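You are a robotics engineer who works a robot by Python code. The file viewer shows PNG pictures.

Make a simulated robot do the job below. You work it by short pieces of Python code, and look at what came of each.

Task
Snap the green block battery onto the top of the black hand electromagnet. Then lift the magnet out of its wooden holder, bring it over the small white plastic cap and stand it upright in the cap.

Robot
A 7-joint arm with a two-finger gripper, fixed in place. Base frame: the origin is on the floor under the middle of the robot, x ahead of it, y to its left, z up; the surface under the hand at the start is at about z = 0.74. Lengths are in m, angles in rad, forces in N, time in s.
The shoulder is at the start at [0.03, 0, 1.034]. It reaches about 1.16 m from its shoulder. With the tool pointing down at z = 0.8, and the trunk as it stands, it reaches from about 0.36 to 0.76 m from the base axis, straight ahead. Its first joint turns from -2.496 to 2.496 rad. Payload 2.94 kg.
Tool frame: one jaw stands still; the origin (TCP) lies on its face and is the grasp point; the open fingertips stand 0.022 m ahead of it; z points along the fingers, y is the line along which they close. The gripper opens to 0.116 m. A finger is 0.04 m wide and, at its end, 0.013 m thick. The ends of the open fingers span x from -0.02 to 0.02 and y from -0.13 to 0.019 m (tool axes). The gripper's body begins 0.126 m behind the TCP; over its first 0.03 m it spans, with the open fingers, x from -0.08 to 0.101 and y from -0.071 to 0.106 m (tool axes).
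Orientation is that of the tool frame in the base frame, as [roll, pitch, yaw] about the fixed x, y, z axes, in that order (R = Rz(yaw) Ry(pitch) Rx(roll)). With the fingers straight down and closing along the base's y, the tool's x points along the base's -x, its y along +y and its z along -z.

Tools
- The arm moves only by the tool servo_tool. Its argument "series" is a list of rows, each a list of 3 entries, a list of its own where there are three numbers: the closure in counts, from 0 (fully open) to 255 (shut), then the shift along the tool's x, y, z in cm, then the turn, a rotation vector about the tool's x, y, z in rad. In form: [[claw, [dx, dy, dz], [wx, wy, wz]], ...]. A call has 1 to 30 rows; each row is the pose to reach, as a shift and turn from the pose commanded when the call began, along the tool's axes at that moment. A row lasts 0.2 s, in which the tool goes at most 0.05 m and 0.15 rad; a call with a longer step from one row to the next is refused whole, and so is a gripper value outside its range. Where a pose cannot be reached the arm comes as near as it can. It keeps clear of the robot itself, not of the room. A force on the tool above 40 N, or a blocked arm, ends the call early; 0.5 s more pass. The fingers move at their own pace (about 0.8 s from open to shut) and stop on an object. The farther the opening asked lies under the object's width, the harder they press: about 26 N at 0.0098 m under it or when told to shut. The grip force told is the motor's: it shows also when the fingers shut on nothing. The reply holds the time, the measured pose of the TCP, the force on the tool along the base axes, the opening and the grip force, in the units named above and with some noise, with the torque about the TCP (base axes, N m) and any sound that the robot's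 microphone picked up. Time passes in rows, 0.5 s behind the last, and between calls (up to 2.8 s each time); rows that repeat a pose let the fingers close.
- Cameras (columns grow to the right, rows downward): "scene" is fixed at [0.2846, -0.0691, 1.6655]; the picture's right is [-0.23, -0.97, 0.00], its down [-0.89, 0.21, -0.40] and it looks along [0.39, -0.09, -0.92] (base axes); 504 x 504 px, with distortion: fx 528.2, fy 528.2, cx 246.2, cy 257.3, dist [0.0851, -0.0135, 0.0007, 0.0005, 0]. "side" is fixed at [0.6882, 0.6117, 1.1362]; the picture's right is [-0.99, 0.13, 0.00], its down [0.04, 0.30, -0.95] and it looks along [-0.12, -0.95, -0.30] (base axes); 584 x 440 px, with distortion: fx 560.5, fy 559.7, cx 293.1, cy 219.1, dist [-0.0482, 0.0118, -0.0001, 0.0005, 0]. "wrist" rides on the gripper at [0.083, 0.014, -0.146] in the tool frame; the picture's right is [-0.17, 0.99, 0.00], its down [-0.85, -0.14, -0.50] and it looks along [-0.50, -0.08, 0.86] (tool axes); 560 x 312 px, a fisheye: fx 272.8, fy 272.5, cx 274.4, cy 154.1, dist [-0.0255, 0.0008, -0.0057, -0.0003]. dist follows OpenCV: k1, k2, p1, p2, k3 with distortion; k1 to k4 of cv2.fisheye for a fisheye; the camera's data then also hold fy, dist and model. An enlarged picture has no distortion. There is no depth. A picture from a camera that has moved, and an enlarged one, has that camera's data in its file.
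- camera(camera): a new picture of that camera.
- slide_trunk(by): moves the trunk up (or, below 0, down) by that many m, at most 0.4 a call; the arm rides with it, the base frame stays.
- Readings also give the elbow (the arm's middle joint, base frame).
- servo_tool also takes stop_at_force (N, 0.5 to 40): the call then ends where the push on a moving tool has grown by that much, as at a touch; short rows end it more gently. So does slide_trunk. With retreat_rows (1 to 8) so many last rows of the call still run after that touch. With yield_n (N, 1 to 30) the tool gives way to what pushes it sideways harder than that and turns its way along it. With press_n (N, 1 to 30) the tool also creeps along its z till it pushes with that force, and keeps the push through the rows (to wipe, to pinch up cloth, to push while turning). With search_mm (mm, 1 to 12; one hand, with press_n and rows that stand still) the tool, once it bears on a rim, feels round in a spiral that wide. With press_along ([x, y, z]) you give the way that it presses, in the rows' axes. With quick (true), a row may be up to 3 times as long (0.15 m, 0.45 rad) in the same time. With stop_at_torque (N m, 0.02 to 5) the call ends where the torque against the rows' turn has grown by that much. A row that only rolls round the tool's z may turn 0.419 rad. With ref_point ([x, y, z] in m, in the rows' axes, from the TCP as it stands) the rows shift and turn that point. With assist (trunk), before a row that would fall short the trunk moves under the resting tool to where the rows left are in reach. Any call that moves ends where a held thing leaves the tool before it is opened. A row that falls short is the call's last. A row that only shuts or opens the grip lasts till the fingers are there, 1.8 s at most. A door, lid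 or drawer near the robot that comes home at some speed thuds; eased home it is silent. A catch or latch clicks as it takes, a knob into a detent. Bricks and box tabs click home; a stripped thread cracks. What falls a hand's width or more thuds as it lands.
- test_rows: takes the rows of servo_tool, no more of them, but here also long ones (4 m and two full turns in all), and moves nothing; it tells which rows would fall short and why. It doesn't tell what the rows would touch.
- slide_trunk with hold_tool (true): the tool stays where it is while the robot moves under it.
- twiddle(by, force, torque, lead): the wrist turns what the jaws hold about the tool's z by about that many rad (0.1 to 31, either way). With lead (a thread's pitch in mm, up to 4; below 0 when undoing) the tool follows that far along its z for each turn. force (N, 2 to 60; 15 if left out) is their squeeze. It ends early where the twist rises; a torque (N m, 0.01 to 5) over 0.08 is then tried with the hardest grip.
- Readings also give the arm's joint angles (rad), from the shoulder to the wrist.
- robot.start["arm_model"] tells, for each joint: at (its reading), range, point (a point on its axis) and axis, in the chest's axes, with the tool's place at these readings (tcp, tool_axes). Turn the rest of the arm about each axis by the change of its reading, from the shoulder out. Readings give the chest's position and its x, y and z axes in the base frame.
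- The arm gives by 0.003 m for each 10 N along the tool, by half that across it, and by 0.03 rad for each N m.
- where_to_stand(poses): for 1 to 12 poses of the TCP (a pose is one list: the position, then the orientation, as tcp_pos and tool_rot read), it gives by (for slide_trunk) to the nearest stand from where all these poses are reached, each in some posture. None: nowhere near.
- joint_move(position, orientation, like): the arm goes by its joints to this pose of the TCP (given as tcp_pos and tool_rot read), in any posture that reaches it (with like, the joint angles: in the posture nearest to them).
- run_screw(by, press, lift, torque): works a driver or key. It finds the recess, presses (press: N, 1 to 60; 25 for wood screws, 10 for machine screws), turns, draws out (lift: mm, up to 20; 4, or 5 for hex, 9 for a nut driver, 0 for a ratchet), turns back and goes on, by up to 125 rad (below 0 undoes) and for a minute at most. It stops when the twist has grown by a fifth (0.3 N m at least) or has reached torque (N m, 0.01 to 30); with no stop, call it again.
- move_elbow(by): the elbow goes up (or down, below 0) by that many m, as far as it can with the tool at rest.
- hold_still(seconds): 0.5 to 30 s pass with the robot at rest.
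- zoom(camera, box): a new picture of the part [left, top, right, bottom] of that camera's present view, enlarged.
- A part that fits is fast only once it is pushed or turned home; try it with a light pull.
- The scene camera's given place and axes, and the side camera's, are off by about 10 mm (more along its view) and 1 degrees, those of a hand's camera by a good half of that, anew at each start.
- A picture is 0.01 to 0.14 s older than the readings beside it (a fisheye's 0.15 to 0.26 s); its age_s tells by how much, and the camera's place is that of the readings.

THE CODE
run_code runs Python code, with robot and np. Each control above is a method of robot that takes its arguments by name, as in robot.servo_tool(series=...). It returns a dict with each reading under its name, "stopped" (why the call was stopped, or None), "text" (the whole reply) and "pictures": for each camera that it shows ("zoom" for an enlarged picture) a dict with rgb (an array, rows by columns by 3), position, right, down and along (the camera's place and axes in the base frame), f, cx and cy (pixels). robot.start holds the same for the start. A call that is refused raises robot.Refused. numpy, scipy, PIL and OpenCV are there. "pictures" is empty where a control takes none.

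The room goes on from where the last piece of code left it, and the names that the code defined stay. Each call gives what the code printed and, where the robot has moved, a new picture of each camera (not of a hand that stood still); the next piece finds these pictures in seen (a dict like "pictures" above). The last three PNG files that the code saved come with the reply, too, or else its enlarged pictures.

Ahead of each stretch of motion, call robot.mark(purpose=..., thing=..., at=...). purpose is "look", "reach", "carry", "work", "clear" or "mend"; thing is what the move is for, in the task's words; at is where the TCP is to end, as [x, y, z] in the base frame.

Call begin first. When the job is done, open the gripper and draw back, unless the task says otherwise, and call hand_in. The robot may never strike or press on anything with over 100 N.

Request:
begin()

```text
The code runs in /workdir/runs/start0.
time: 0.0
tcp_pos: [0.5179, -0.4045, 1.0161]
tool_rot: [3.139, 0.001, -3.141]
ft_force: [-0.4, 0.8, 0.9]
ft_torque: [0.02, -0.01, 0.03]
width: 0.1161
grasp_force: 0.0
joint angles: [0.393, 0.307, 0.213, 0.19, -0.255, 0.471, -0.7]
elbow: [0.3529, -0.2635, 1.3988]
trunk travel left (down, up): [-0.213, 0.277]
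chest position: [0.0015, -0.0015, 1.1197]
chest axes: [[1.0, 0.0, -0.0018], [0.0, 1.0, 0.0016], [0.0018, -0.0016, 1.0]]
at 0 s; pictures: scene, wrist, side
```

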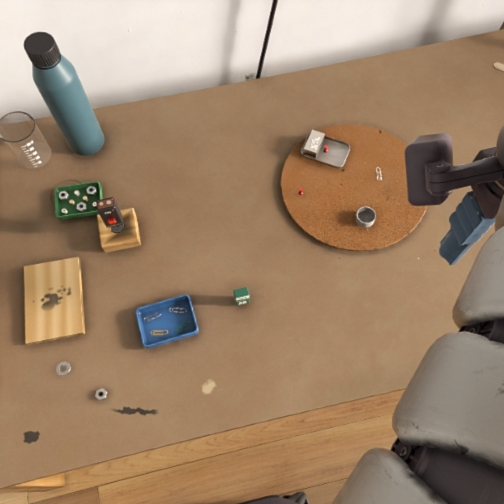

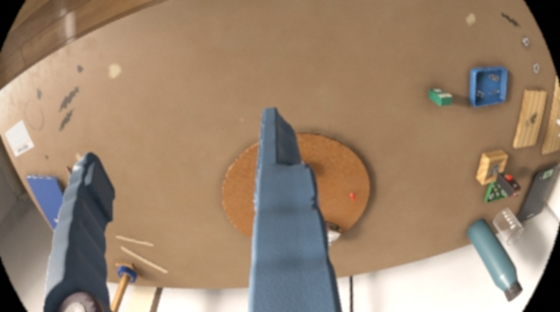

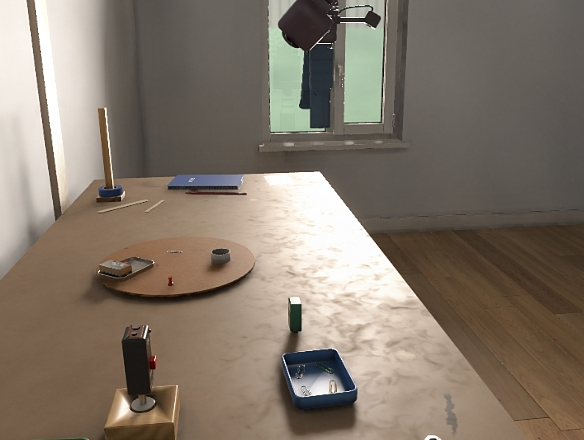

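```python
from PIL import Image
import cv2
print(robot.start.keys())
print(robot.start['arm_model'])
def zs(cam, box, name):
    r = robot.zoom(camera=cam, box=box)
    p = r['pictures']['zoom']
    Image.fromarray(p['rgb']).save(name)
    print(name, p['rgb'].shape, {k:v for k,v in p.items() if k!='rgb'})
    return p
z1=zs('scene',[85,185,155,255],'a1.png')
z2=zs('scene',[210,265,274,329],'a2.png')
z3=zs('scene',[335,185,399,249],'a3.png')
```

```text
dict_keys(['stopped', 'text', 'time', 'tcp_pos', 'tool_rot', 'ft_force', 'ft_torque', 'width', 'grasp_force', 'joint angles', 'elbow', 'trunk travel left (down, up)', 'chest position', 'chest axes', 'pictures', 'arm_model'])
{'at': [0.39305, 0.30788, 0.21293, 0.19076, -0.25482, 0.47141, -0.7004], 'range': [[-2.46091, 2.46091], [-0.41888, 0.64577], [-0.62832, 0.62832], [-0.29671, 0.64577], [-2.86234, 2.86234], [-0.68068, 0.68068], [-3.00197, 3.00197]], 'point': [[0.0281, 0.0016, -0.084], [0.0832, -0.0211, 0.1218], [0.1769, -0.0754, 0.2033], [0.3498, -0.2615, 0.2843], [0.4013, -0.3049, 0.2739], [0.5135, -0.3994, 0.1641], [0.5137, -0.3995, 0.1041]], 'axis': [[0.0018, -0.0016, -1.0], [1.1492, 2.7712, -0.0023], [1.1167, -0.4644, -1.5929], [2.6117, 2.8611, 0.9967], [0.7558, -0.6368, -0.1526], [1.933, 2.2943, 0.0002], [0.0028, -0.0022, -1.0]], 'slides': [False, False, False, False, False, False, False], 'tcp': [0.5143, -0.4, -0.0989], 'tool_axes': [[-1.0, -0.0002, -0.0027], [-0.0002, 1.0, -0.0022], [0.0028, -0.0022, -1.0]]}
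a1.png (504, 504, 3) {'position': array([ 0.2846, -0.0691,  1.6655]), 'right': array([-0.2287, -0.9735,  0.    ]), 'down': array([-0.8932,  0.2098, -0.3978]), 'along': array([ 0.3872, -0.091 , -0.9175]), 'f': 3819.6, 'cx': 1159.3, 'cy': 520.8, 'age_s': 0.076}
a2.png (504, 504, 3) {'position': array([ 0.2846, -0.0691,  1.6655]), 'right': array([-0.2287, -0.9735,  0.    ]), 'down': array([-0.8932,  0.2098, -0.3978]), 'along': array([ 0.3872, -0.091 , -0.9175]), 'f': 4156.3, 'cx': 284.9, 'cy': -59.8, 'age_s': 0.076}
a3.png (504, 504, 3) {'position': array([ 0.2846, -0.0691,  1.6655]), 'right': array([-0.2287, -0.9735,  0.    ]), 'down': array([-0.8932,  0.2098, -0.3978]), 'along': array([ 0.3872, -0.091 , -0.9175]), 'f': 4177.4, 'cx': -697.4, 'cy': 569.6, 'age_s': 0.076}
at 0 s; pictures: a1.png, a2.png, a3.png
```

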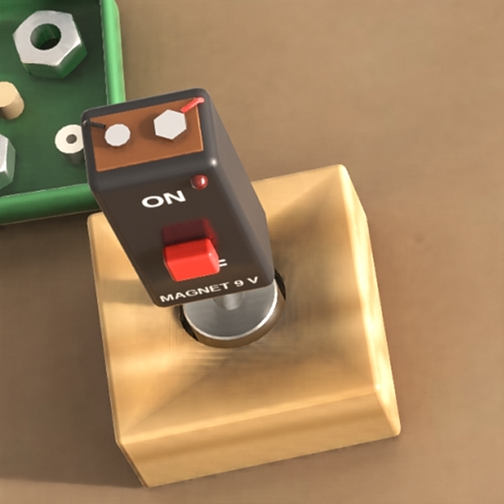

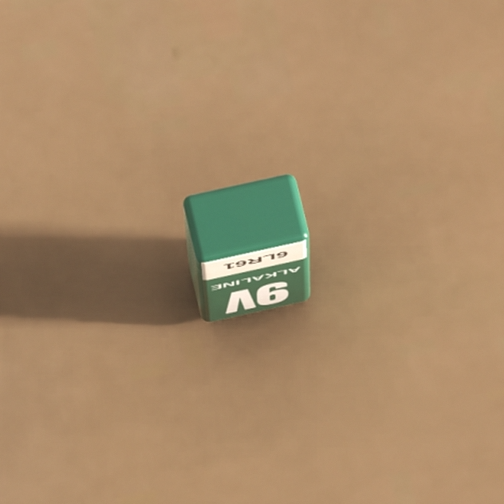

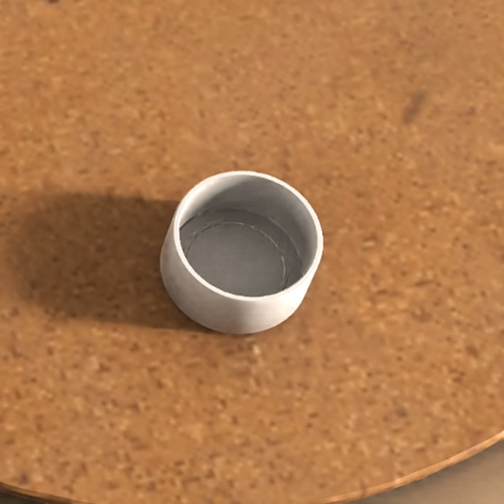

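```python
s1=zs('side',[85,315,205,435],'b1.png')
s2=zs('side',[265,285,325,345],'b2.png')
s3=zs('side',[190,230,250,290],'b3.png')
```

```text
b1.png (443, 584, 3) {'position': array([0.6882, 0.6117, 1.1362]), 'right': array([-0.9919,  0.1272,  0.    ]), 'down': array([ 0.0381,  0.2967, -0.9542]), 'along': array([-0.1214, -0.9464, -0.2992]), 'f': 2018.9, 'cx': 831.2, 'cy': -346.9, 'age_s': 0.077}
b2.png (443, 584, 3) {'position': array([0.6882, 0.6117, 1.1362]), 'right': array([-0.9919,  0.1272,  0.    ]), 'down': array([ 0.0381,  0.2967, -0.9542]), 'along': array([-0.1214, -0.9464, -0.2992]), 'f': 4112.6, 'cx': 278.3, 'cy': -484.8, 'age_s': 0.077}
b3.png (443, 584, 3) {'position': array([0.6882, 0.6117, 1.1362]), 'right': array([-0.9919,  0.1272,  0.    ]), 'down': array([ 0.0381,  0.2967, -0.9542]), 'along': array([-0.1214, -0.9464, -0.2992]), 'f': 4118.2, 'cx': 830.2, 'cy': -80.4, 'age_s': 0.077}
at 0 s; pictures: b1.png, b2.png, b3.png
```

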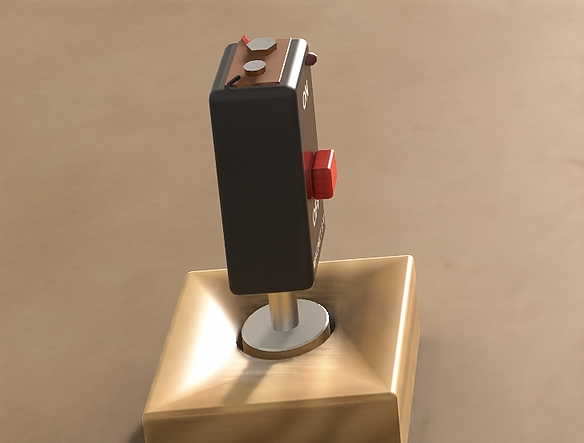

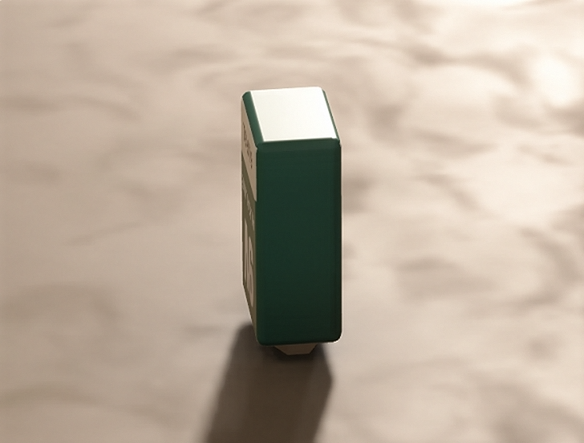

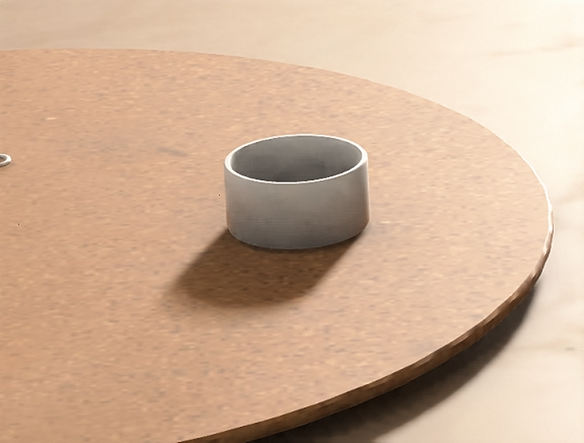

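```python
z4=zs('scene',[40,340,130,430],'c1.png')
z5=zs('scene',[270,110,440,280],'c2.png')
z6=zs('scene',[0,90,250,340],'c3.png')
```

```text
c1.png (504, 504, 3) {'position': array([ 0.2846, -0.0691,  1.6655]), 'right': array([-0.2287, -0.9735,  0.    ]), 'down': array([-0.8932,  0.2098, -0.3978]), 'along': array([ 0.3872, -0.091 , -0.9175]), 'f': 2991.9, 'cx': 1153.0, 'cy': -461.6, 'age_s': 0.076}
c2.png (504, 504, 3) {'position': array([ 0.2846, -0.0691,  1.6655]), 'right': array([-0.2287, -0.9735,  0.    ]), 'down': array([-0.8932,  0.2098, -0.3978]), 'along': array([ 0.3872, -0.091 , -0.9175]), 'f': 1574.5, 'cx': -68.8, 'cy': 436.4, 'age_s': 0.076}
c3.png (504, 504, 3) {'position': array([ 0.2846, -0.0691,  1.6655]), 'right': array([-0.2287, -0.9735,  0.    ]), 'down': array([-0.8932,  0.2098, -0.3978]), 'along': array([ 0.3872, -0.091 , -0.9175]), 'f': 1071.2, 'cx': 493.5, 'cy': 336.6, 'age_s': 0.076}
at 0 s; pictures: c1.png, c2.png, c3.png
```

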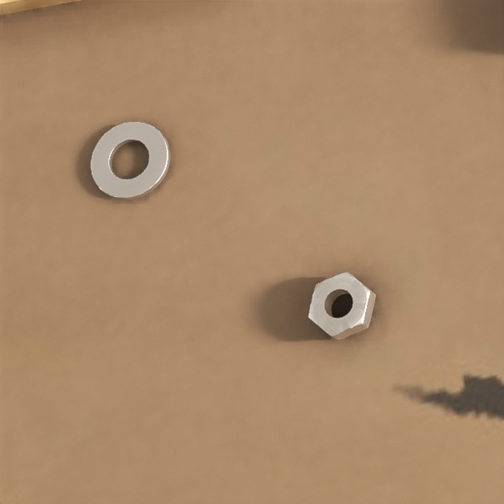

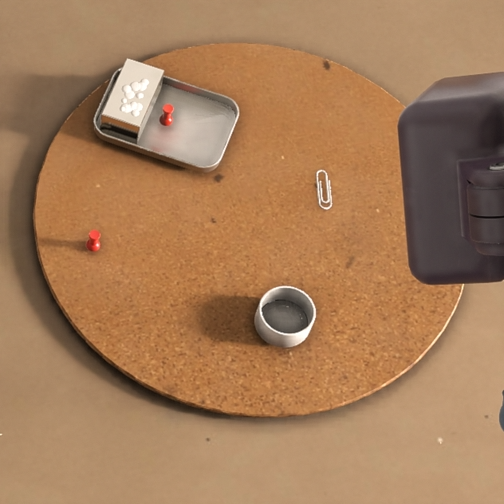

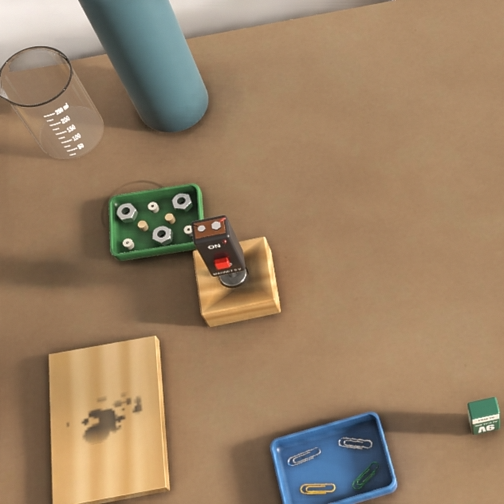

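```python
def ray(p,u,v):
    d = p['along'] + p['right']*(u-p['cx'])/p['f'] + p['down']*(v-p['cy'])/p['f']
    return np.array(p['position']), d/np.linalg.norm(d)
def tri(*rs):
    A=np.zeros((3,3));b=np.zeros(3)
    for o,d in rs:
        M=np.eye(3)-np.outer(d,d);A+=M;b+=M@o
    x=np.linalg.solve(A,b)
    return x,[np.linalg.norm((np.eye(3)-np.outer(d,d))@(x-o)) for o,d in rs]
def onz(r,z):
    o,d=r; return o+d*(z-o[2])/d[2]
np.set_printoptions(precision=4,suppress=True)
print('round',tri(ray(z1,117,134),ray(s1,255,65)))
print('hex',tri(ray(z1,170,124),ray(s1,262,43)))
print('led',tri(ray(z1,200,181),ray(s1,311,59)))
print('pole',tri(ray(z1,231,300),ray(s1,285,325)))
print('bat top',tri(ray(z2,245,214),ray(s2,291,114)))
print('cap top',tri(ray(z3,248,234),ray(s3,296,158)))
s4=zs('side',[280,315,312,340],'b1.png')
s5=zs('side',[115,315,165,352],'b2.png')
z7=zs('scene',[92,190,124,222],'b3.png')
```

```text
round (array([0.7873, 0.0738, 0.8483]), [np.float64(0.0003277592865073254), np.float64(0.000327759286507196)])
hex (array([0.7871, 0.0609, 0.8484]), [np.float64(0.00030705588432556246), np.float64(0.00030705588432609784)])
led (array([0.7742, 0.0571, 0.8403]), [np.float64(0.00055990186302424), np.float64(0.0005599018630240571)])
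pole (array([0.7872, 0.0667, 0.7554]), [np.float64(0.00041527850552671076), np.float64(0.00041527850552639304)])
bat top (array([ 0.593 , -0.1321,  0.7766]), [np.float64(0.002930948423224536), np.float64(0.0029309484232245835)])
cap top (array([ 0.7003, -0.4053,  0.7562]), [np.float64(0.0022201432052361635), np.float64(0.0022201432052361796)])
b1.png (443, 584, 3) {'position': array([0.6882, 0.6117, 1.1362]), 'right': array([-0.9919,  0.1272,  0.    ]), 'down': array([ 0.0381,  0.2967, -0.9542]), 'along': array([-0.1214, -0.9464, -0.2992]), 'f': 8690.1, 'cx': 247.0, 'cy': -1465.2, 'age_s': 0.077}
b2.png (443, 584, 3) {'position': array([0.6882, 0.6117, 1.1362]), 'right': array([-0.9919,  0.1272,  0.    ]), 'down': array([ 0.0381,  0.2967, -0.9542]), 'along': array([-0.1214, -0.9464, -0.2992]), 'f': 6429.3, 'cx': 2059.5, 'cy': -1101.0, 'age_s': 0.077}
b3.png (504, 504, 3) {'position': array([ 0.2846, -0.0691,  1.6655]), 'right': array([-0.2287, -0.9735,  0.    ]), 'down': array([-0.8932,  0.2098, -0.3978]), 'along': array([ 0.3872, -0.091 , -0.9175]), 'f': 8354.8, 'cx': 2424.8, 'cy': 1058.9, 'age_s': 0.076}
at 0 s; pictures: b1.png, b2.png, b3.png
```

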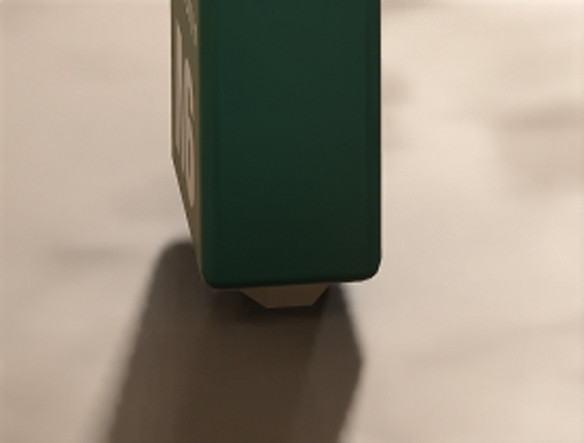

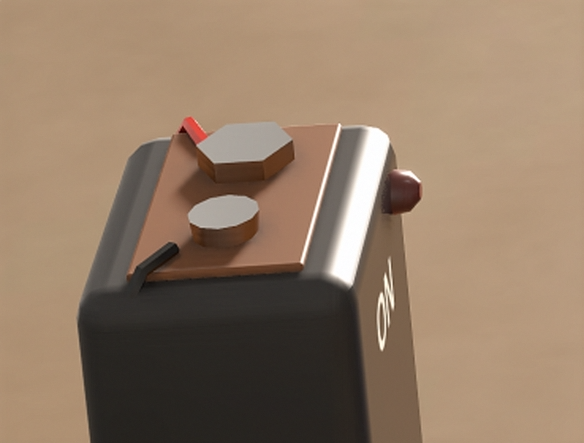

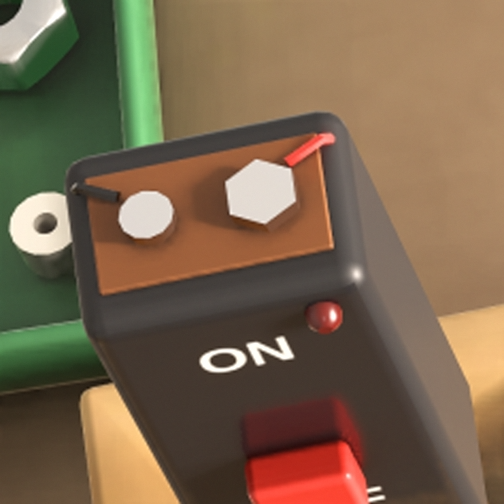

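```python
g1=zs('side',[255,0,405,140],'b1.png')
g2=zs('scene',[384,150,504,270],'b2.png')
w0=robot.camera(camera='wrist')['pictures']['wrist']
print({k:v for k,v in w0.items() if k!='rgb'})
Image.fromarray(w0['rgb']).resize((1120,624),Image.LANCZOS).save('b3.png')
print({k:v for k,v in robot.start['pictures']['scene'].items() if k!='rgb'})
print({k:v for k,v in robot.start['pictures']['side'].items() if k!='rgb'})
```

```text
b1.png (443, 584, 3) {'position': array([0.6882, 0.6117, 1.1362]), 'right': array([-0.9919,  0.1272,  0.    ]), 'down': array([ 0.0381,  0.2967, -0.9542]), 'along': array([-0.1214, -0.9464, -0.2992]), 'f': 1747.1, 'cx': 175.9, 'cy': 690.0, 'age_s': 0.077}
b2.png (504, 504, 3) {'position': array([ 0.2846, -0.0691,  1.6655]), 'right': array([-0.2287, -0.9735,  0.    ]), 'down': array([-0.8932,  0.2098, -0.3978]), 'along': array([ 0.3872, -0.091 , -0.9175]), 'f': 2237.4, 'cx': -572.9, 'cy': 450.6, 'age_s': 0.076}
{'position': array([ 0.4343, -0.3884,  1.161 ]), 'right': array([0.166 , 0.9861, 0.0002]), 'down': array([ 0.8533, -0.1438,  0.5012]), 'along': array([ 0.4942, -0.0831, -0.8654]), 'f': 272.8, 'cx': 274.4, 'cy': 154.1, 'fy': 272.5, 'dist': array([-0.0255,  0.0008, -0.0057, -0.0003]), 'model': 'fisheye', 'age_s': 0.201}
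{'position': array([ 0.2846, -0.0691,  1.6655]), 'right': array([-0.2287, -0.9735,  0.    ]), 'down': array([-0.8932,  0.2098, -0.3978]), 'along': array([ 0.3872, -0.091 , -0.9175]), 'f': 528.2, 'cx': 246.2, 'cy': 257.3, 'fy': 528.2, 'dist': array([ 0.0851, -0.0135,  0.0007,  0.0005,  0.    ]), 'model': 'radial', 'age_s': 0.076}
{'position': array([0.6882, 0.6117, 1.1362]), 'right': array([-0.9919,  0.1272,  0.    ]), 'down': array([ 0.0381,  0.2967, -0.9542]), 'along': array([-0.1214, -0.9464, -0.2992]), 'f': 560.5, 'cx': 293.1, 'cy': 219.1, 'fy': 559.7, 'dist': array([-0.0482,  0.0118, -0.0001,  0.0005,  0.    ]), 'model': 'radial', 'age_s': 0.077}
at 0 s; pictures: b1.png, b2.png, b3.png
```

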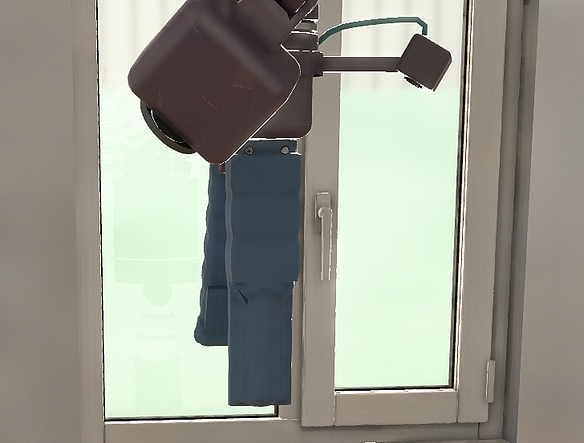

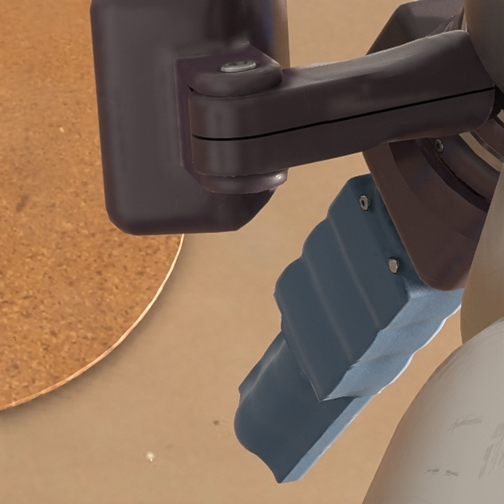

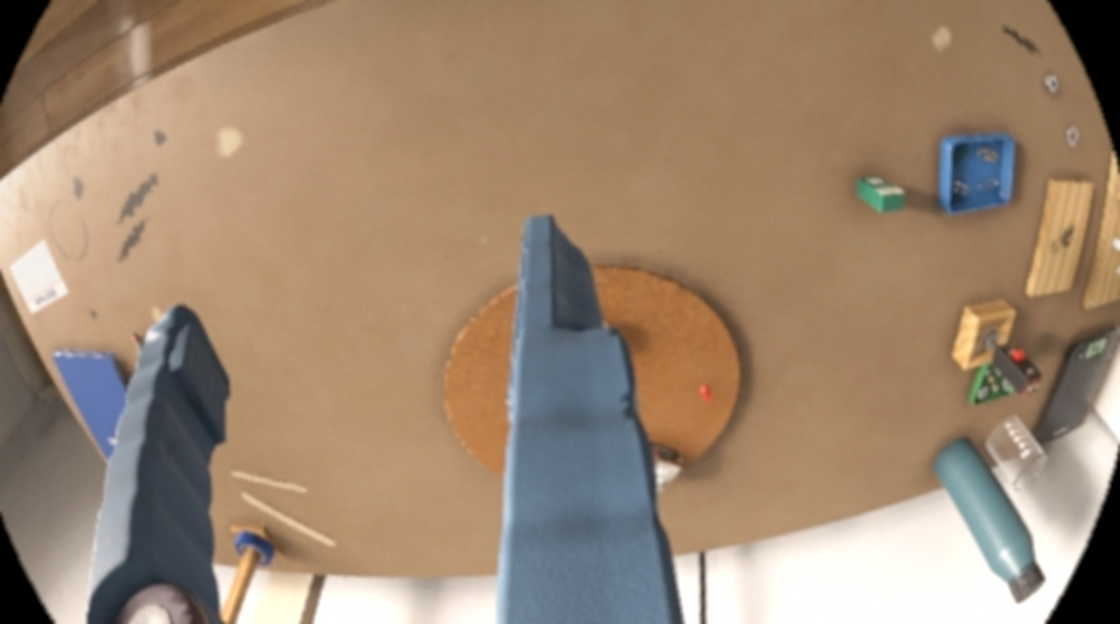

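```python
wz1=zs('wrist',[415,70,505,120],'b1.png')
wz2=zs('wrist',[460,150,550,200],'b2.png')
wz3=zs('wrist',[230,95,390,215],'b3.png')
down=[np.pi,0,np.pi]
poses=[[0.593,-0.12,0.78]+down,[0.787,0.08,0.89]+down,[0.787,0.08,0.93]+down,[0.787,0.08,0.83]+down,[0.70,-0.39,0.83]+down,[0.70,-0.39,0.90]+down,[0.70,-0.39,0.96]+down]
print(robot.where_to_stand(poses=poses))
for p in poses: print(p[:3],robot.where_to_stand(poses=[p])['text'])
```

```text
b1.png (560, 560, 3) {'position': array([ 0.4343, -0.3884,  1.161 ]), 'right': array([0.166 , 0.9861, 0.0002]), 'down': array([ 0.8533, -0.1438,  0.5012]), 'along': array([ 0.4942, -0.0831, -0.8654]), 'f': 841.2, 'cx': -483.8, 'cy': 528.9, 'age_s': 0.201}
b2.png (560, 560, 3) {'position': array([ 0.4343, -0.3884,  1.161 ]), 'right': array([0.166 , 0.9861, 0.0002]), 'down': array([ 0.8533, -0.1438,  0.5012]), 'along': array([ 0.4942, -0.0831, -0.8654]), 'f': 590.3, 'cx': -486.4, 'cy': 200.2, 'age_s': 0.201}
b3.png (560, 560, 3) {'position': array([ 0.4343, -0.3884,  1.161 ]), 'right': array([0.166 , 0.9861, 0.0002]), 'down': array([ 0.8533, -0.1438,  0.5012]), 'along': array([ 0.4942, -0.0831, -0.8654]), 'f': 888.9, 'cx': 148.5, 'cy': 276.5, 'age_s': 0.201}
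{'stopped': None, 'text': 'by: None', 'by': None, 'pictures': {}}
[0.593, -0.12, 0.78] by: 0.0
[0.787, 0.08, 0.89] by: None
[0.787, 0.08, 0.93] by: None
[0.787, 0.08, 0.83] by: None
[0.7, -0.39, 0.83] by: None
[0.7, -0.39, 0.9] by: None
[0.7, -0.39, 0.96] by: None
at 0 s; pictures: scene, wrist, side, b1.png, b2.png, b3.png
```

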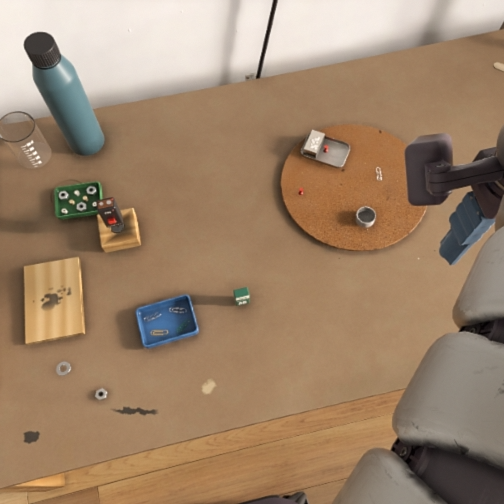

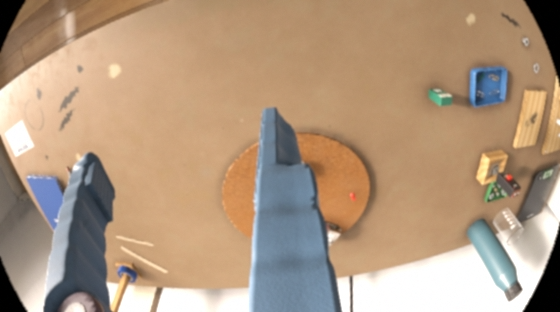

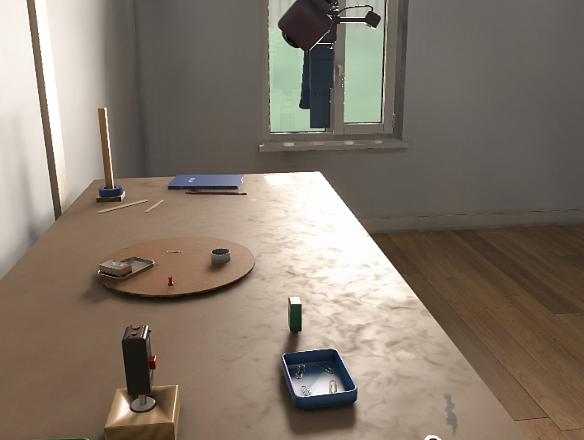

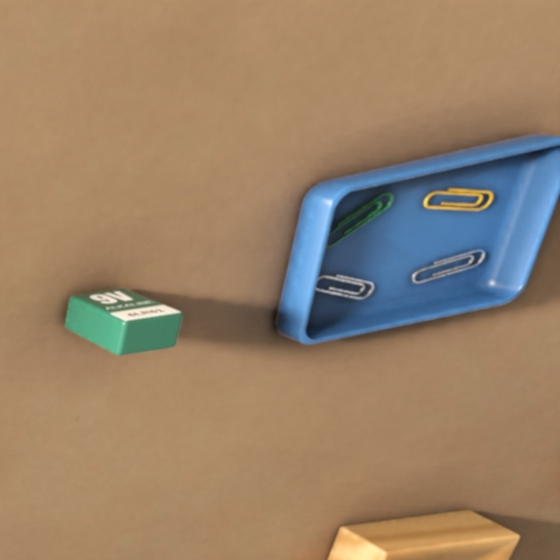

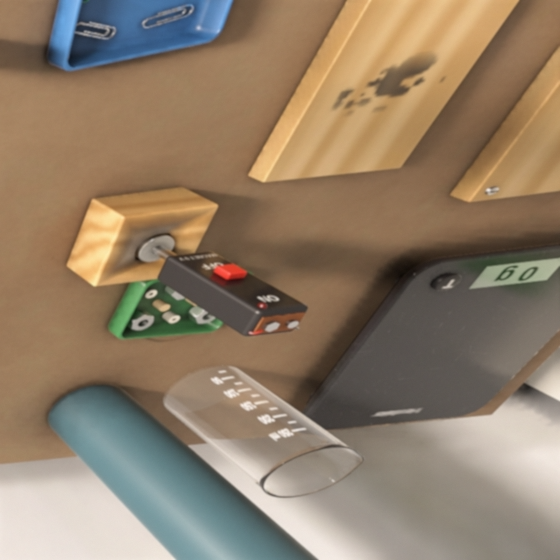

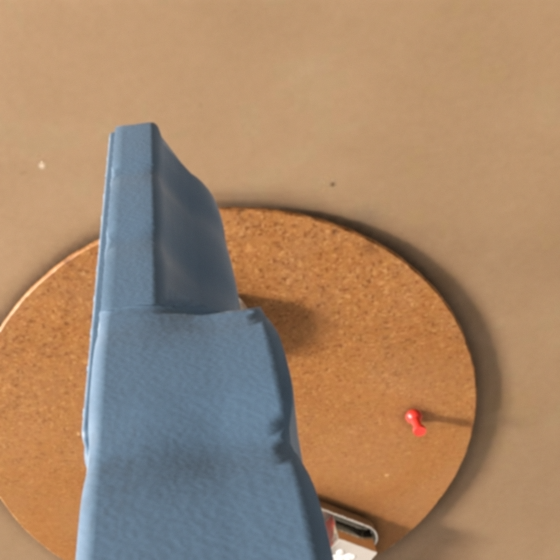

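```python
from scipy.spatial.transform import Rotation as Rot
R0=np.diag([-1.,1,-1])
def Rt(lean,yaw=0):
    # lean: fingers tip forward (deg); yaw about base z (deg)
    return Rot.from_euler('z',yaw,degrees=True).as_matrix()@Rot.from_euler('y',-lean,degrees=True).as_matrix()@R0
def rpy(R): return list(Rot.from_matrix(R).as_euler('xyz'))
print(Rt(30))
for lean in [10,15,20,25,30,35,40,45,60]:
    ps=[[0.593,-0.12,0.78]+rpy(Rt(lean)),[0.57,-0.12,0.86]+rpy(Rt(lean)),[0.787,0.08,0.89]+rpy(Rt(lean)),[0.787,0.08,0.94]+rpy(Rt(lean)),[0.787,0.08,0.83]+rpy(Rt(lean)),[0.71,-0.39,0.82]+rpy(Rt(lean,-25)),[0.71,-0.39,0.90]+rpy(Rt(lean,-25)),[0.70,-0.39,0.82]+rpy(Rt(lean,0)),[0.70,-0.39,0.90]+rpy(Rt(lean,0))]
    print(lean,robot.where_to_stand(poses=ps)['by'],[robot.where_to_stand(poses=[p])['by'] for p in ps])
```

```text
[[-0.866  0.     0.5  ]
 [ 0.     1.     0.   ]
 [-0.5    0.    -0.866]]
10 0.0 [0.0, 0.0, 0.1, 0.1, 0.0, 0.0, 0.1, 0.0, 0.1]
15 0.0 [0.0, 0.0, 0.0, 0.0, 0.0, 0.0, 0.1, 0.0, 0.1]
20 0.0 [0.0, 0.0, 0.0, 0.0, 0.0, 0.0, 0.0, 0.0, 0.0]
25 0.0 [0.0, 0.0, 0.0, 0.0, 0.0, 0.0, 0.0, 0.0, 0.0]
30 0.0 [0.0, 0.0, 0.0, 0.0, 0.0, 0.0, 0.0, 0.0, 0.0]
35 0.0 [0.0, 0.0, 0.0, 0.0, 0.0, 0.0, 0.0, 0.0, 0.0]
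40 0.0 [0.0, 0.0, 0.0, 0.0, 0.0, 0.0, 0.0, 0.0, 0.0]
45 0.0 [0.0, 0.0, 0.0, 0.0, 0.0, 0.0, 0.0, 0.0, 0.0]
60 0.1 [0.0, 0.1, 0.0, 0.0, 0.0, 0.0, 0.0, 0.0, 0.0]
at 0 s; pictures: scene, wrist, side
```

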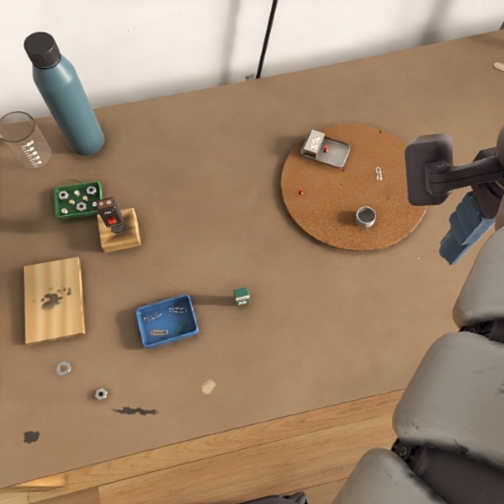

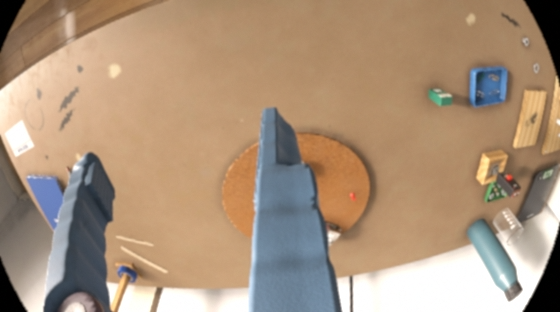

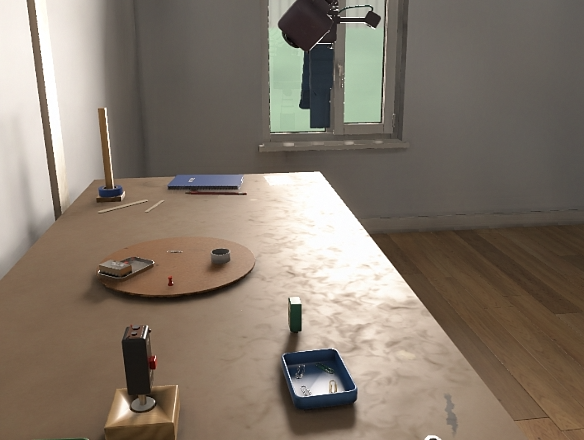

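```python
s6=zs('side',[90,235,200,305],'b1.png')
s7=zs('side',[270,340,370,415],'b2.png')
z8=zs('scene',[128,280,208,360],'b3.png')
```

```text
b1.png (443, 584, 3) {'position': array([0.6882, 0.6117, 1.1362]), 'right': array([-0.9919,  0.1272,  0.    ]), 'down': array([ 0.0381,  0.2967, -0.9542]), 'along': array([-0.1214, -0.9464, -0.2992]), 'f': 2937.6, 'cx': 1072.9, 'cy': -47.7, 'age_s': 0.077}
b2.png (443, 584, 3) {'position': array([0.6882, 0.6117, 1.1362]), 'right': array([-0.9919,  0.1272,  0.    ]), 'down': array([ 0.0381,  0.2967, -0.9542]), 'along': array([-0.1214, -0.9464, -0.2992]), 'f': 3251.6, 'cx': 134.8, 'cy': -703.7, 'age_s': 0.077}
b3.png (504, 504, 3) {'position': array([ 0.2846, -0.0691,  1.6655]), 'right': array([-0.2287, -0.9735,  0.    ]), 'down': array([-0.8932,  0.2098, -0.3978]), 'along': array([ 0.3872, -0.091 , -0.9175]), 'f': 3340.2, 'cx': 744.4, 'cy': -142.9, 'age_s': 0.076}
at 0 s; pictures: b1.png, b2.png, b3.png
```

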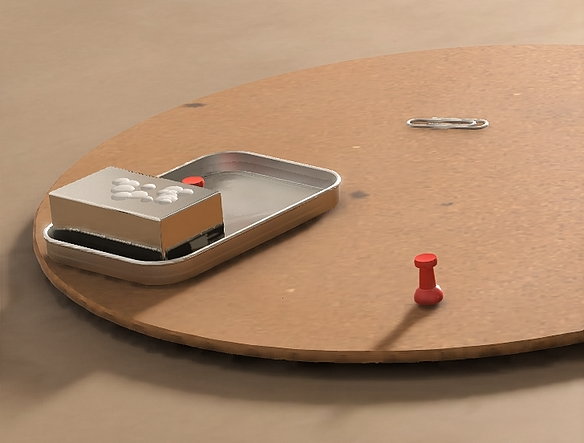

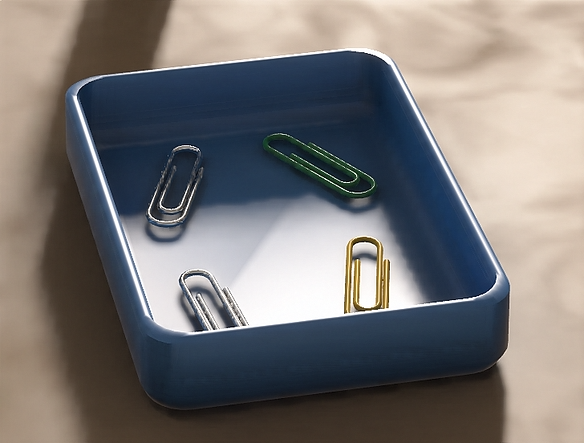

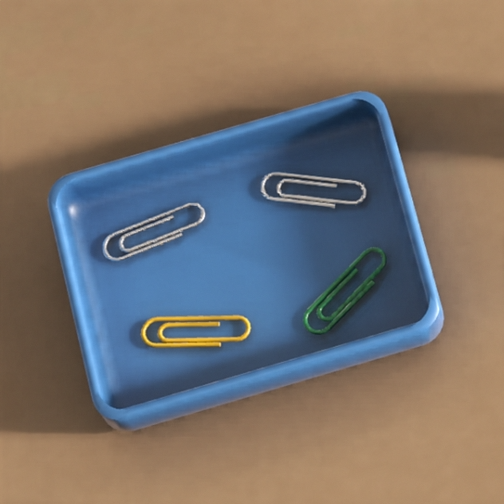

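```python
s8=zs('side',[85,150,255,230],'c1.png')
wz4=zs('wrist',[95,215,185,295],'c2.png')
wz5=zs('wrist',[455,5,550,85],'c3.png')
```

```text
c1.png (443, 584, 3) {'position': array([0.6882, 0.6117, 1.1362]), 'right': array([-0.9919,  0.1272,  0.    ]), 'down': array([ 0.0381,  0.2967, -0.9542]), 'along': array([-0.1214, -0.9464, -0.2992]), 'f': 1906.5, 'cx': 713.5, 'cy': 321.1, 'age_s': 0.077}
c2.png (560, 560, 3) {'position': array([ 0.4343, -0.3884,  1.161 ]), 'right': array([0.166 , 0.9861, 0.0002]), 'down': array([ 0.8533, -0.1438,  0.5012]), 'along': array([ 0.4942, -0.0831, -0.8654]), 'f': 1009.9, 'cx': 910.8, 'cy': -197.9, 'age_s': 0.201}
c3.png (560, 560, 3) {'position': array([ 0.4343, -0.3884,  1.161 ]), 'right': array([0.166 , 0.9861, 0.0002]), 'down': array([ 0.8533, -0.1438,  0.5012]), 'along': array([ 0.4942, -0.0831, -0.8654]), 'f': 305.7, 'cx': -95.8, 'cy': 655.4, 'age_s': 0.201}
at 0 s; pictures: c1.png, c2.png, c3.png
```

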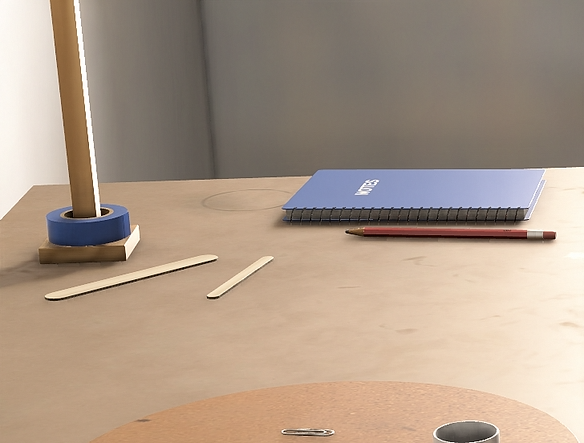

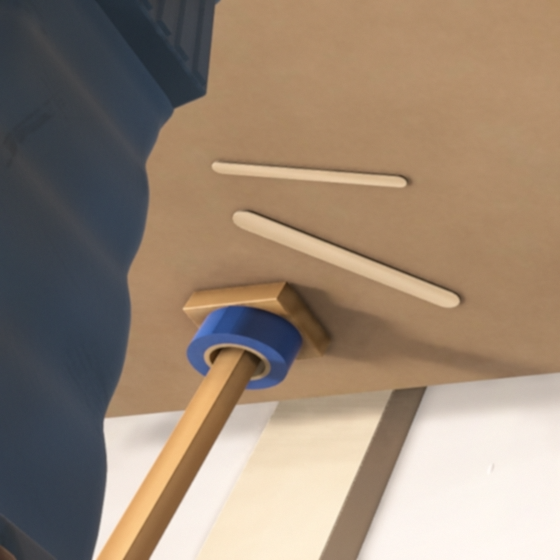

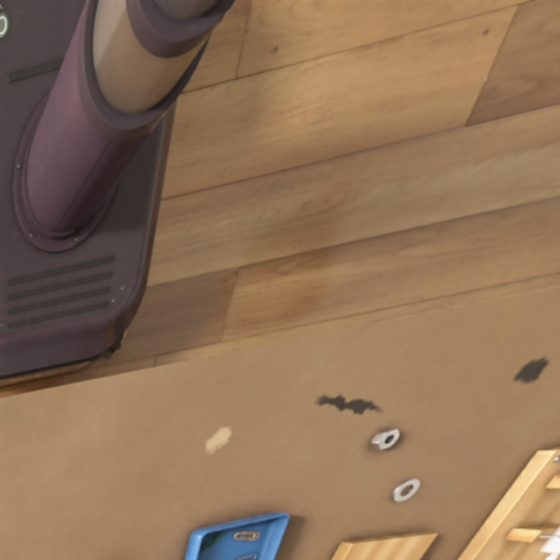

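```python
from scipy.optimize import least_squares
def pose_of(r): return np.array(r['tcp_pos']), Rot.from_euler('xyz',r['tool_rot']).as_matrix()
P0,Rs0=pose_of(robot.start)
def camtype(p):
    if np.allclose(p['position'],[0.2846,-0.0691,1.6655],atol=1e-3): return 0
    if np.allclose(p['position'],[0.6882,0.6117,1.1362],atol=1e-3): return 1
    return 2
CAL=np.zeros((3,6))
def camRt(p,cal=None):
    cal=CAL if cal is None else cal
    c=cal[camtype(p)]
    R=np.array([p['right'],p['down'],p['along']]).T
    U,_,Vt=np.linalg.svd(R);R=U@Vt
    return R@Rot.from_rotvec(c[3:]).as_matrix(), np.array(p['position'])+R@c[:3]
def proj(p,X,cal=None):
    R,t=camRt(p,cal); q=(np.asarray(X)-t)@R
    return np.stack([p['cx']+p['f']*q[...,0]/q[...,2],p['cy']+p['f']*q[...,1]/q[...,2]],-1)
def ray(p,u,v):
    R,t=camRt(p); d=R@np.array([(u-p['cx'])/p['f'],(v-p['cy'])/p['f'],1]); return t,d/np.linalg.norm(d)
OBS={
'round':[(z1,117,134),(s1,255,65),(wz2,293,325),(z7,146,214),(s5,223,211)],
'hex':[(z1,170,124),(s1,262,43),(wz2,271,327),(z7,261,191),(s5,245,143)],
'led':[(z1,200,181),(s1,311,59),(wz2,262,306),(z7,324,316)],
'battop':[(z2,245,214),(s2,291,114),(wz1,151,334)],
'captop':[(z3,248,234),(s3,296,158)],
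'pin':[(z5,95,235),(s6,426,257),(wz3,419,432)],
'clipc':[(z5,324,189.5),(s6,447,123)],
'spot1':[(z5,218,178),(s6,358,194)],
'spot2':[(z5,326,65),(s6,193,105)],
'spot3':[(z5,282.5,157),(s6,355,147)],
'speck1':[(z5,208,439),(wz3,332,184)],
'speck2':[(z5,440,440),(wz3,42,165)],
'yclip':[(z8,250,328),(s7,365,239),(wz1,424,201)],
'wclip':[(z8,263,185),(s7,164,224),(wz1,374,289)],
'wclip2':[(z8,204,211),(s7,194,271),(wz1,413,279)],
'st1':[(s8,272,257),(wz4,212,166)],
'st2':[(s8,209,296),(wz4,407,182)],
'st3':[(s8,216,256),(wz4,233,216)],
'st4':[(s8,46,297),(wz4,459,302)],
'washer':[(z4,130,159),(wz5,406,490)],
'nut':[(z4,339,303),(wz5,389,439)],
}
# tool-frame points: name -> (prior, sigma, [(pic,u,v,P,R)])
TOBS={
'tipA':([0.02,0.013,0.022],[0.002,0.004,0.001],[(g1,290,405,P0,Rs0),(g2,280,482,P0,Rs0),(wz3,156,123,P0,Rs0)]),
'tipB':([-0.02,0.013,0.022],[0.002,0.004,0.001],[(g1,229,405,P0,Rs0),(g2,235,430,P0,Rs0)]),
}
ZC={'speck1':0,'speck2':0,'st1':0.0015,'st2':0.0015,'st3':0.0015,'st4':0.0015,'washer':0.002}
def BA(verbose=True):
    global CAL,LM,ZT,TL
    names=list(OBS);tn=list(TOBS)
    X0=np.array([tri(*[ray(*o) for o in OBS[n]])[0] for n in names])
    T0=np.array([TOBS[n][0] for n in tn])
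    x0=np.r_[CAL.ravel(),0.74,X0.ravel(),T0.ravel()]
    def f(x,show=False):
        cal=x[:18].reshape(3,6);zt=x[18];X=x[19:19+3*len(names)].reshape(-1,3);T=x[19+3*len(names):].reshape(-1,3)
        cache={}
        def pj(p,Y):
            if id(p) not in cache: cache[id(p)]=camRt(p,cal)
            R,t=cache[id(p)];q=(Y-t)@R
            return np.array([p['cx']+p['f']*q[0]/q[2],p['cy']+p['f']*q[1]/q[2]])
        r=[(cal/np.array([[.007,.007,.012,.012,.012,.012]]*2+[[.004,.004,.006,.007,.007,.007]])).ravel(),[(zt-0.74)/0.006]]
        for n,Y in zip(names,X):
            e=[]
            for p,u,v in OBS[n]:
                s=np.hypot(1.0,p['f']*(0.0003 if camtype(p)<2 else 0.0015))
                d=pj(p,Y)-[u,v];r.append(d/s);e.append(np.round(d,1).tolist())
            if n in ZC: r.append([(Y[2]-zt-ZC[n])/0.0007])
            if show: print(n,Y,e)
        for n,Y in zip(tn,T):
            r.append((Y-TOBS[n][0])/TOBS[n][1]);e=[]
            for p,u,v,P,R in TOBS[n][2]:
                s=np.hypot(2.0,p['f']*0.0007)
                d=pj(p,P+R@Y)-[u,v];r.append(d/s);e.append(np.round(d,1).tolist())
            if show: print(n,Y,e)
        return np.concatenate(r)
    s=least_squares(f,x0,loss='soft_l1',x_scale=0.01)
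    x=s.x;CAL=x[:18].reshape(3,6);ZT=x[18]
    LM=dict(zip(names,x[19:19+3*len(names)].reshape(-1,3)));TL=dict(zip(tn,x[19+3*len(names):].reshape(-1,3)))
    if verbose: f(x,True)
    C=np.linalg.inv(s.jac.T@s.jac);sd=np.sqrt(np.diag(C))
    print(CAL,ZT,'cost',s.cost)
    for n in ['round','hex','battop','captop']:
        i=19+3*names.index(n);print(n,LM[n],sd[i:i+3])
BA()
```

```text
round [0.7896 0.0858 0.8593] [[0.2, 0.1], [-0.3, 0.1], [-0.2, -0.4], [-0.6, -0.8], [0.5, -0.1]]
hex [0.7895 0.0729 0.8591] [[0.2, -0.0], [-0.5, 0.6], [0.7, -0.3], [0.3, -0.1], [0.3, -0.4]]
led [0.7768 0.0693 0.8514] [[-0.7, 0.1], [-0.2, -0.2], [-0.0, -0.7], [0.9, -0.1]]
battop [ 0.5987 -0.1203  0.7861] [[0.4, 1.4], [-0.5, 0.0], [0.7, 1.4]]
captop [ 0.705  -0.3911  0.7663] [[0.0, 0.8], [-0.7, -0.3]]
pin [ 0.7901 -0.2856  0.7635] [[0.0, -0.5], [0.0, -0.0], [0.2, -1.1]]
clipc [ 0.7969 -0.4512  0.7483] [[-0.0, -0.2], [0.1, 0.1]]
spot1 [ 0.8228 -0.3836  0.7479] [[-0.0, -0.3], [0.2, 0.1]]
spot2 [ 0.8955 -0.4863  0.7476] [[-0.0, -0.1], [0.0, 0.0]]
spot3 [ 0.8289 -0.4321  0.7475] [[-0.0, -0.1], [0.1, 0.0]]
speck1 [ 0.6399 -0.3218  0.7392] [[0.2, 0.2], [0.3, 0.4]]
speck2 [ 0.6051 -0.4664  0.7393] [[-0.1, 0.0], [-0.2, -0.0]]
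yclip [0.5704 0.0224 0.7432] [[0.5, -0.4], [-0.2, 0.2], [0.8, -1.1]]
wclip [0.6116 0.012  0.7437] [[-1.0, 0.1], [0.7, -0.3], [-2.5, 2.6]]
wclip2 [0.6078 0.0297 0.7436] [[-0.1, -0.4], [0.0, -0.0], [-0.2, -1.0]]
st1 [ 0.8572 -0.8774  0.7408] [[-0.4, -0.5], [0.0, -1.3]]
st2 [ 0.892  -0.7692  0.7408] [[0.3, 0.7], [-0.1, 1.2]]
st3 [ 0.9016 -0.8874  0.7407] [[-0.4, -0.7], [0.1, -1.4]]
st4 [ 1.0105 -0.7836  0.7407] [[0.4, 0.5], [-0.0, 1.8]]
washer [0.5493 0.2099 0.7412] [[0.0, 0.2], [0.1, 0.5]]
nut [0.4891 0.1501 0.7472] [[0.1, 0.2], [0.1, 0.5]]
tipA [0.0191 0.0105 0.0219] [[0.5, -0.5], [-1.2, 1.1], [-0.4, 0.2]]
tipB [-0.0149  0.0125  0.0221] [[4.1, 1.4], [-0.3, -37.4]]
[[-0.0047 -0.0019 -0.0055  0.0018 -0.0089  0.0007]
 [-0.0043 -0.0008  0.0032  0.0036 -0.0027  0.0025]
 [ 0.003   0.0016  0.0055 -0.0008  0.0056 -0.0025]] 0.7392440958795969 cost 26.41865622857162
round [0.7896 0.0858 0.8593] [0.004  0.005  0.0025]
hex [0.7895 0.0729 0.8591] [0.004  0.0049 0.0025]
battop [ 0.5987 -0.1203  0.7861] [0.0027 0.0035 0.0024]
captop [ 0.705  -0.3911  0.7663] [0.0031 0.0033 0.0025]
at 0 s; pictures: none, as the robot has not moved
```

```python
TOBS['tipB']=([-0.02,0.013,0.022],[0.003,0.004,0.001],[(g1,229,405,P0,Rs0)])
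BA(False)
zb=LM['battop'][2]
for n,(u,v) in dict(a=(184,198),b=(293,173),c=(308,235),d=(196,259),l1=(202,263),l2=(306,239)).items(): print(n,onz(ray(z2,u,v),zb-0.0005))
for n,(u,v) in dict(a=(250,91),b=(321,88),c=(336,138),d=(262,141)).items(): print(n,onz(ray(s2,u,v),zb))
zp=LM['round'][2]-0.0015
print('plate')
for n,(u,v) in dict(a=(87,178),b=(319,133),c=(333,246),d=(103,293)).items(): print(n,onz(ray(z7,u,v),zp))
for n,(u,v) in dict(a=(128,273),b=(174,133),c=(340,125),d=(303,264)).items(): print(n,onz(ray(s5,u,v),zp))
for a,b in [((87,178),(128,273)),((319,133),(174,133)),((333,246),(340,125)),((103,293),(303,264))]: print(tri(ray(z7,*a),ray(s5,*b)))
def Rz(a): return Rot.from_euler('z',a,degrees=True).as_matrix()
def boxlines(c,h,R):
    L=[]
    for ax in range(3):
        o=[i for i in range(3) if i!=ax]
        for s1_ in (-1,1):
            for s2_ in (-1,1):
                a=np.zeros(3);a[o[0]]=s1_;a[o[1]]=s2_;b=a.copy();a[ax]=-1;b[ax]=1
                L.append(np.array([c+R@(a*h),c+R@(b*h)]))
    return L
def circ(c,r,R=np.eye(3)):
    t=np.linspace(0,2*np.pi,49);return [np.array(c)+(R@np.array([r*np.cos(t),r*np.sin(t),0*t])).T]
def over(p,L,name=None,col=(255,255,0),sc=1):
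    im=np.ascontiguousarray(p['rgb']).copy()
    if sc!=1: im=cv2.resize(im,None,fx=sc,fy=sc,interpolation=cv2.INTER_CUBIC)
    for l in L:
        q=(proj(p,l)+0.5)*sc-0.5
        cv2.polylines(im,[np.round(q*16).astype(np.int32)],False,col,1,cv2.LINE_AA,4)
    if name: Image.fromarray(im).save(name)
    return im
def cat(ims,name):
    h=max(i.shape[0] for i in ims)
    Image.fromarray(np.hstack([np.pad(i,((0,h-i.shape[0]),(0,0),(0,0))) for i in ims])).save(name)
```

```text
[[-0.0032  0.0005 -0.0044  0.0036 -0.0092  0.0013]
 [-0.0045  0.0002  0.0045  0.0045 -0.0022  0.0007]
 [ 0.0026  0.0009  0.0057 -0.0003  0.0042 -0.0023]] 0.7382403699526128 cost 9.347879973877067
round [0.7892 0.0848 0.8582] [0.0039 0.0053 0.0025]
hex [0.7891 0.0719 0.858 ] [0.0039 0.0052 0.0025]
battop [ 0.5981 -0.1213  0.7855] [0.0025 0.0039 0.0024]
captop [ 0.7043 -0.392   0.7657] [0.0029 0.004  0.0026]
a [ 0.6054 -0.1087  0.785 ]
b [ 0.6056 -0.1341  0.785 ]
c [ 0.5903 -0.134   0.785 ]
d [ 0.5906 -0.1082  0.785 ]
l1 [ 0.5893 -0.1093  0.785 ]
l2 [ 0.5895 -0.1333  0.785 ]
a [ 0.6048 -0.1328  0.7855]
b [ 0.5906 -0.1324  0.7855]
c [ 0.5908 -0.1096  0.7855]
d [ 0.6052 -0.1102  0.7855]
plate
a [0.7961 0.0909 0.8567]
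b [0.7958 0.0649 0.8567]
c [0.7811 0.0652 0.8567]
d [0.7811 0.0909 0.8567]
a [0.7963 0.0922 0.8567]
b [0.7962 0.0666 0.8567]
c [0.7815 0.067  0.8567]
d [0.7815 0.0925 0.8567]
(array([0.7965, 0.091 , 0.856 ]), [np.float64(2.4172203645318482e-05), np.float64(2.417220364491977e-05)])
(array([0.7965, 0.065 , 0.8558]), [np.float64(7.888567271030321e-05), np.float64(7.888567271005196e-05)])
(array([0.7817, 0.0653, 0.8558]), [np.float64(7.59209142875297e-05), np.float64(7.592091428724459e-05)])
(array([0.7817, 0.091 , 0.8558]), [np.float64(6.220286433017834e-05), np.float64(6.220286433052906e-05)])
at 0 s; pictures: none, as the robot has not moved
```

```python
Bc=LM['battop']-[0,0,0.0225]
Lb=boxlines(Bc,np.array([0.00875,0.01325,0.0225]),Rz(0))
cat([over(z2,Lb),over(s2,Lb)],'a1.png')
Mt=(LM['round']+LM['hex'])/2
def maglines(Mt,R=np.eye(3)):
    L=boxlines(Mt+R@[0,0,-0.0028-0.040],np.array([0.012,0.016,0.040]),R)
    L+=circ(Mt+R@[0,0,-0.0948],0.013,R)
    return L
Lm=maglines(Mt)
cat([over(z1,Lm),over(s1,Lm)],'a2.png')
Ct=LM['captop']
Lc=circ(Ct,0.0185)+circ(Ct,0.017)+circ(Ct-[0,0,0.019],0.0185)
cat([over(z3,Lc),over(s3,Lc)],'a3.png')
print(tri(ray(z1,345,166),ray(s1,189,271)),tri(ray(z1,383,393),ray(s1,413,255)),tri(ray(z1,117,441),ray(s1,396,393)),tri(ray(z1,88,215),ray(s1,143,413)))
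```

```text
(array([0.8225, 0.043 , 0.7663]), [np.float64(0.00010166916762631226), np.float64(0.00010166916762640666)]) (array([0.7536, 0.043 , 0.7659]), [np.float64(0.0006133924101214441), np.float64(0.0006133924101214142)]) (array([0.7541, 0.1126, 0.7675]), [np.float64(0.00019598517456446358), np.float64(0.00019598517456470246)]) (array([0.823 , 0.1122, 0.7672]), [np.float64(9.087245418174868e-05), np.float64(9.087245418169919e-05)])
at 0 s; pictures: a1.png, a2.png, a3.png
```

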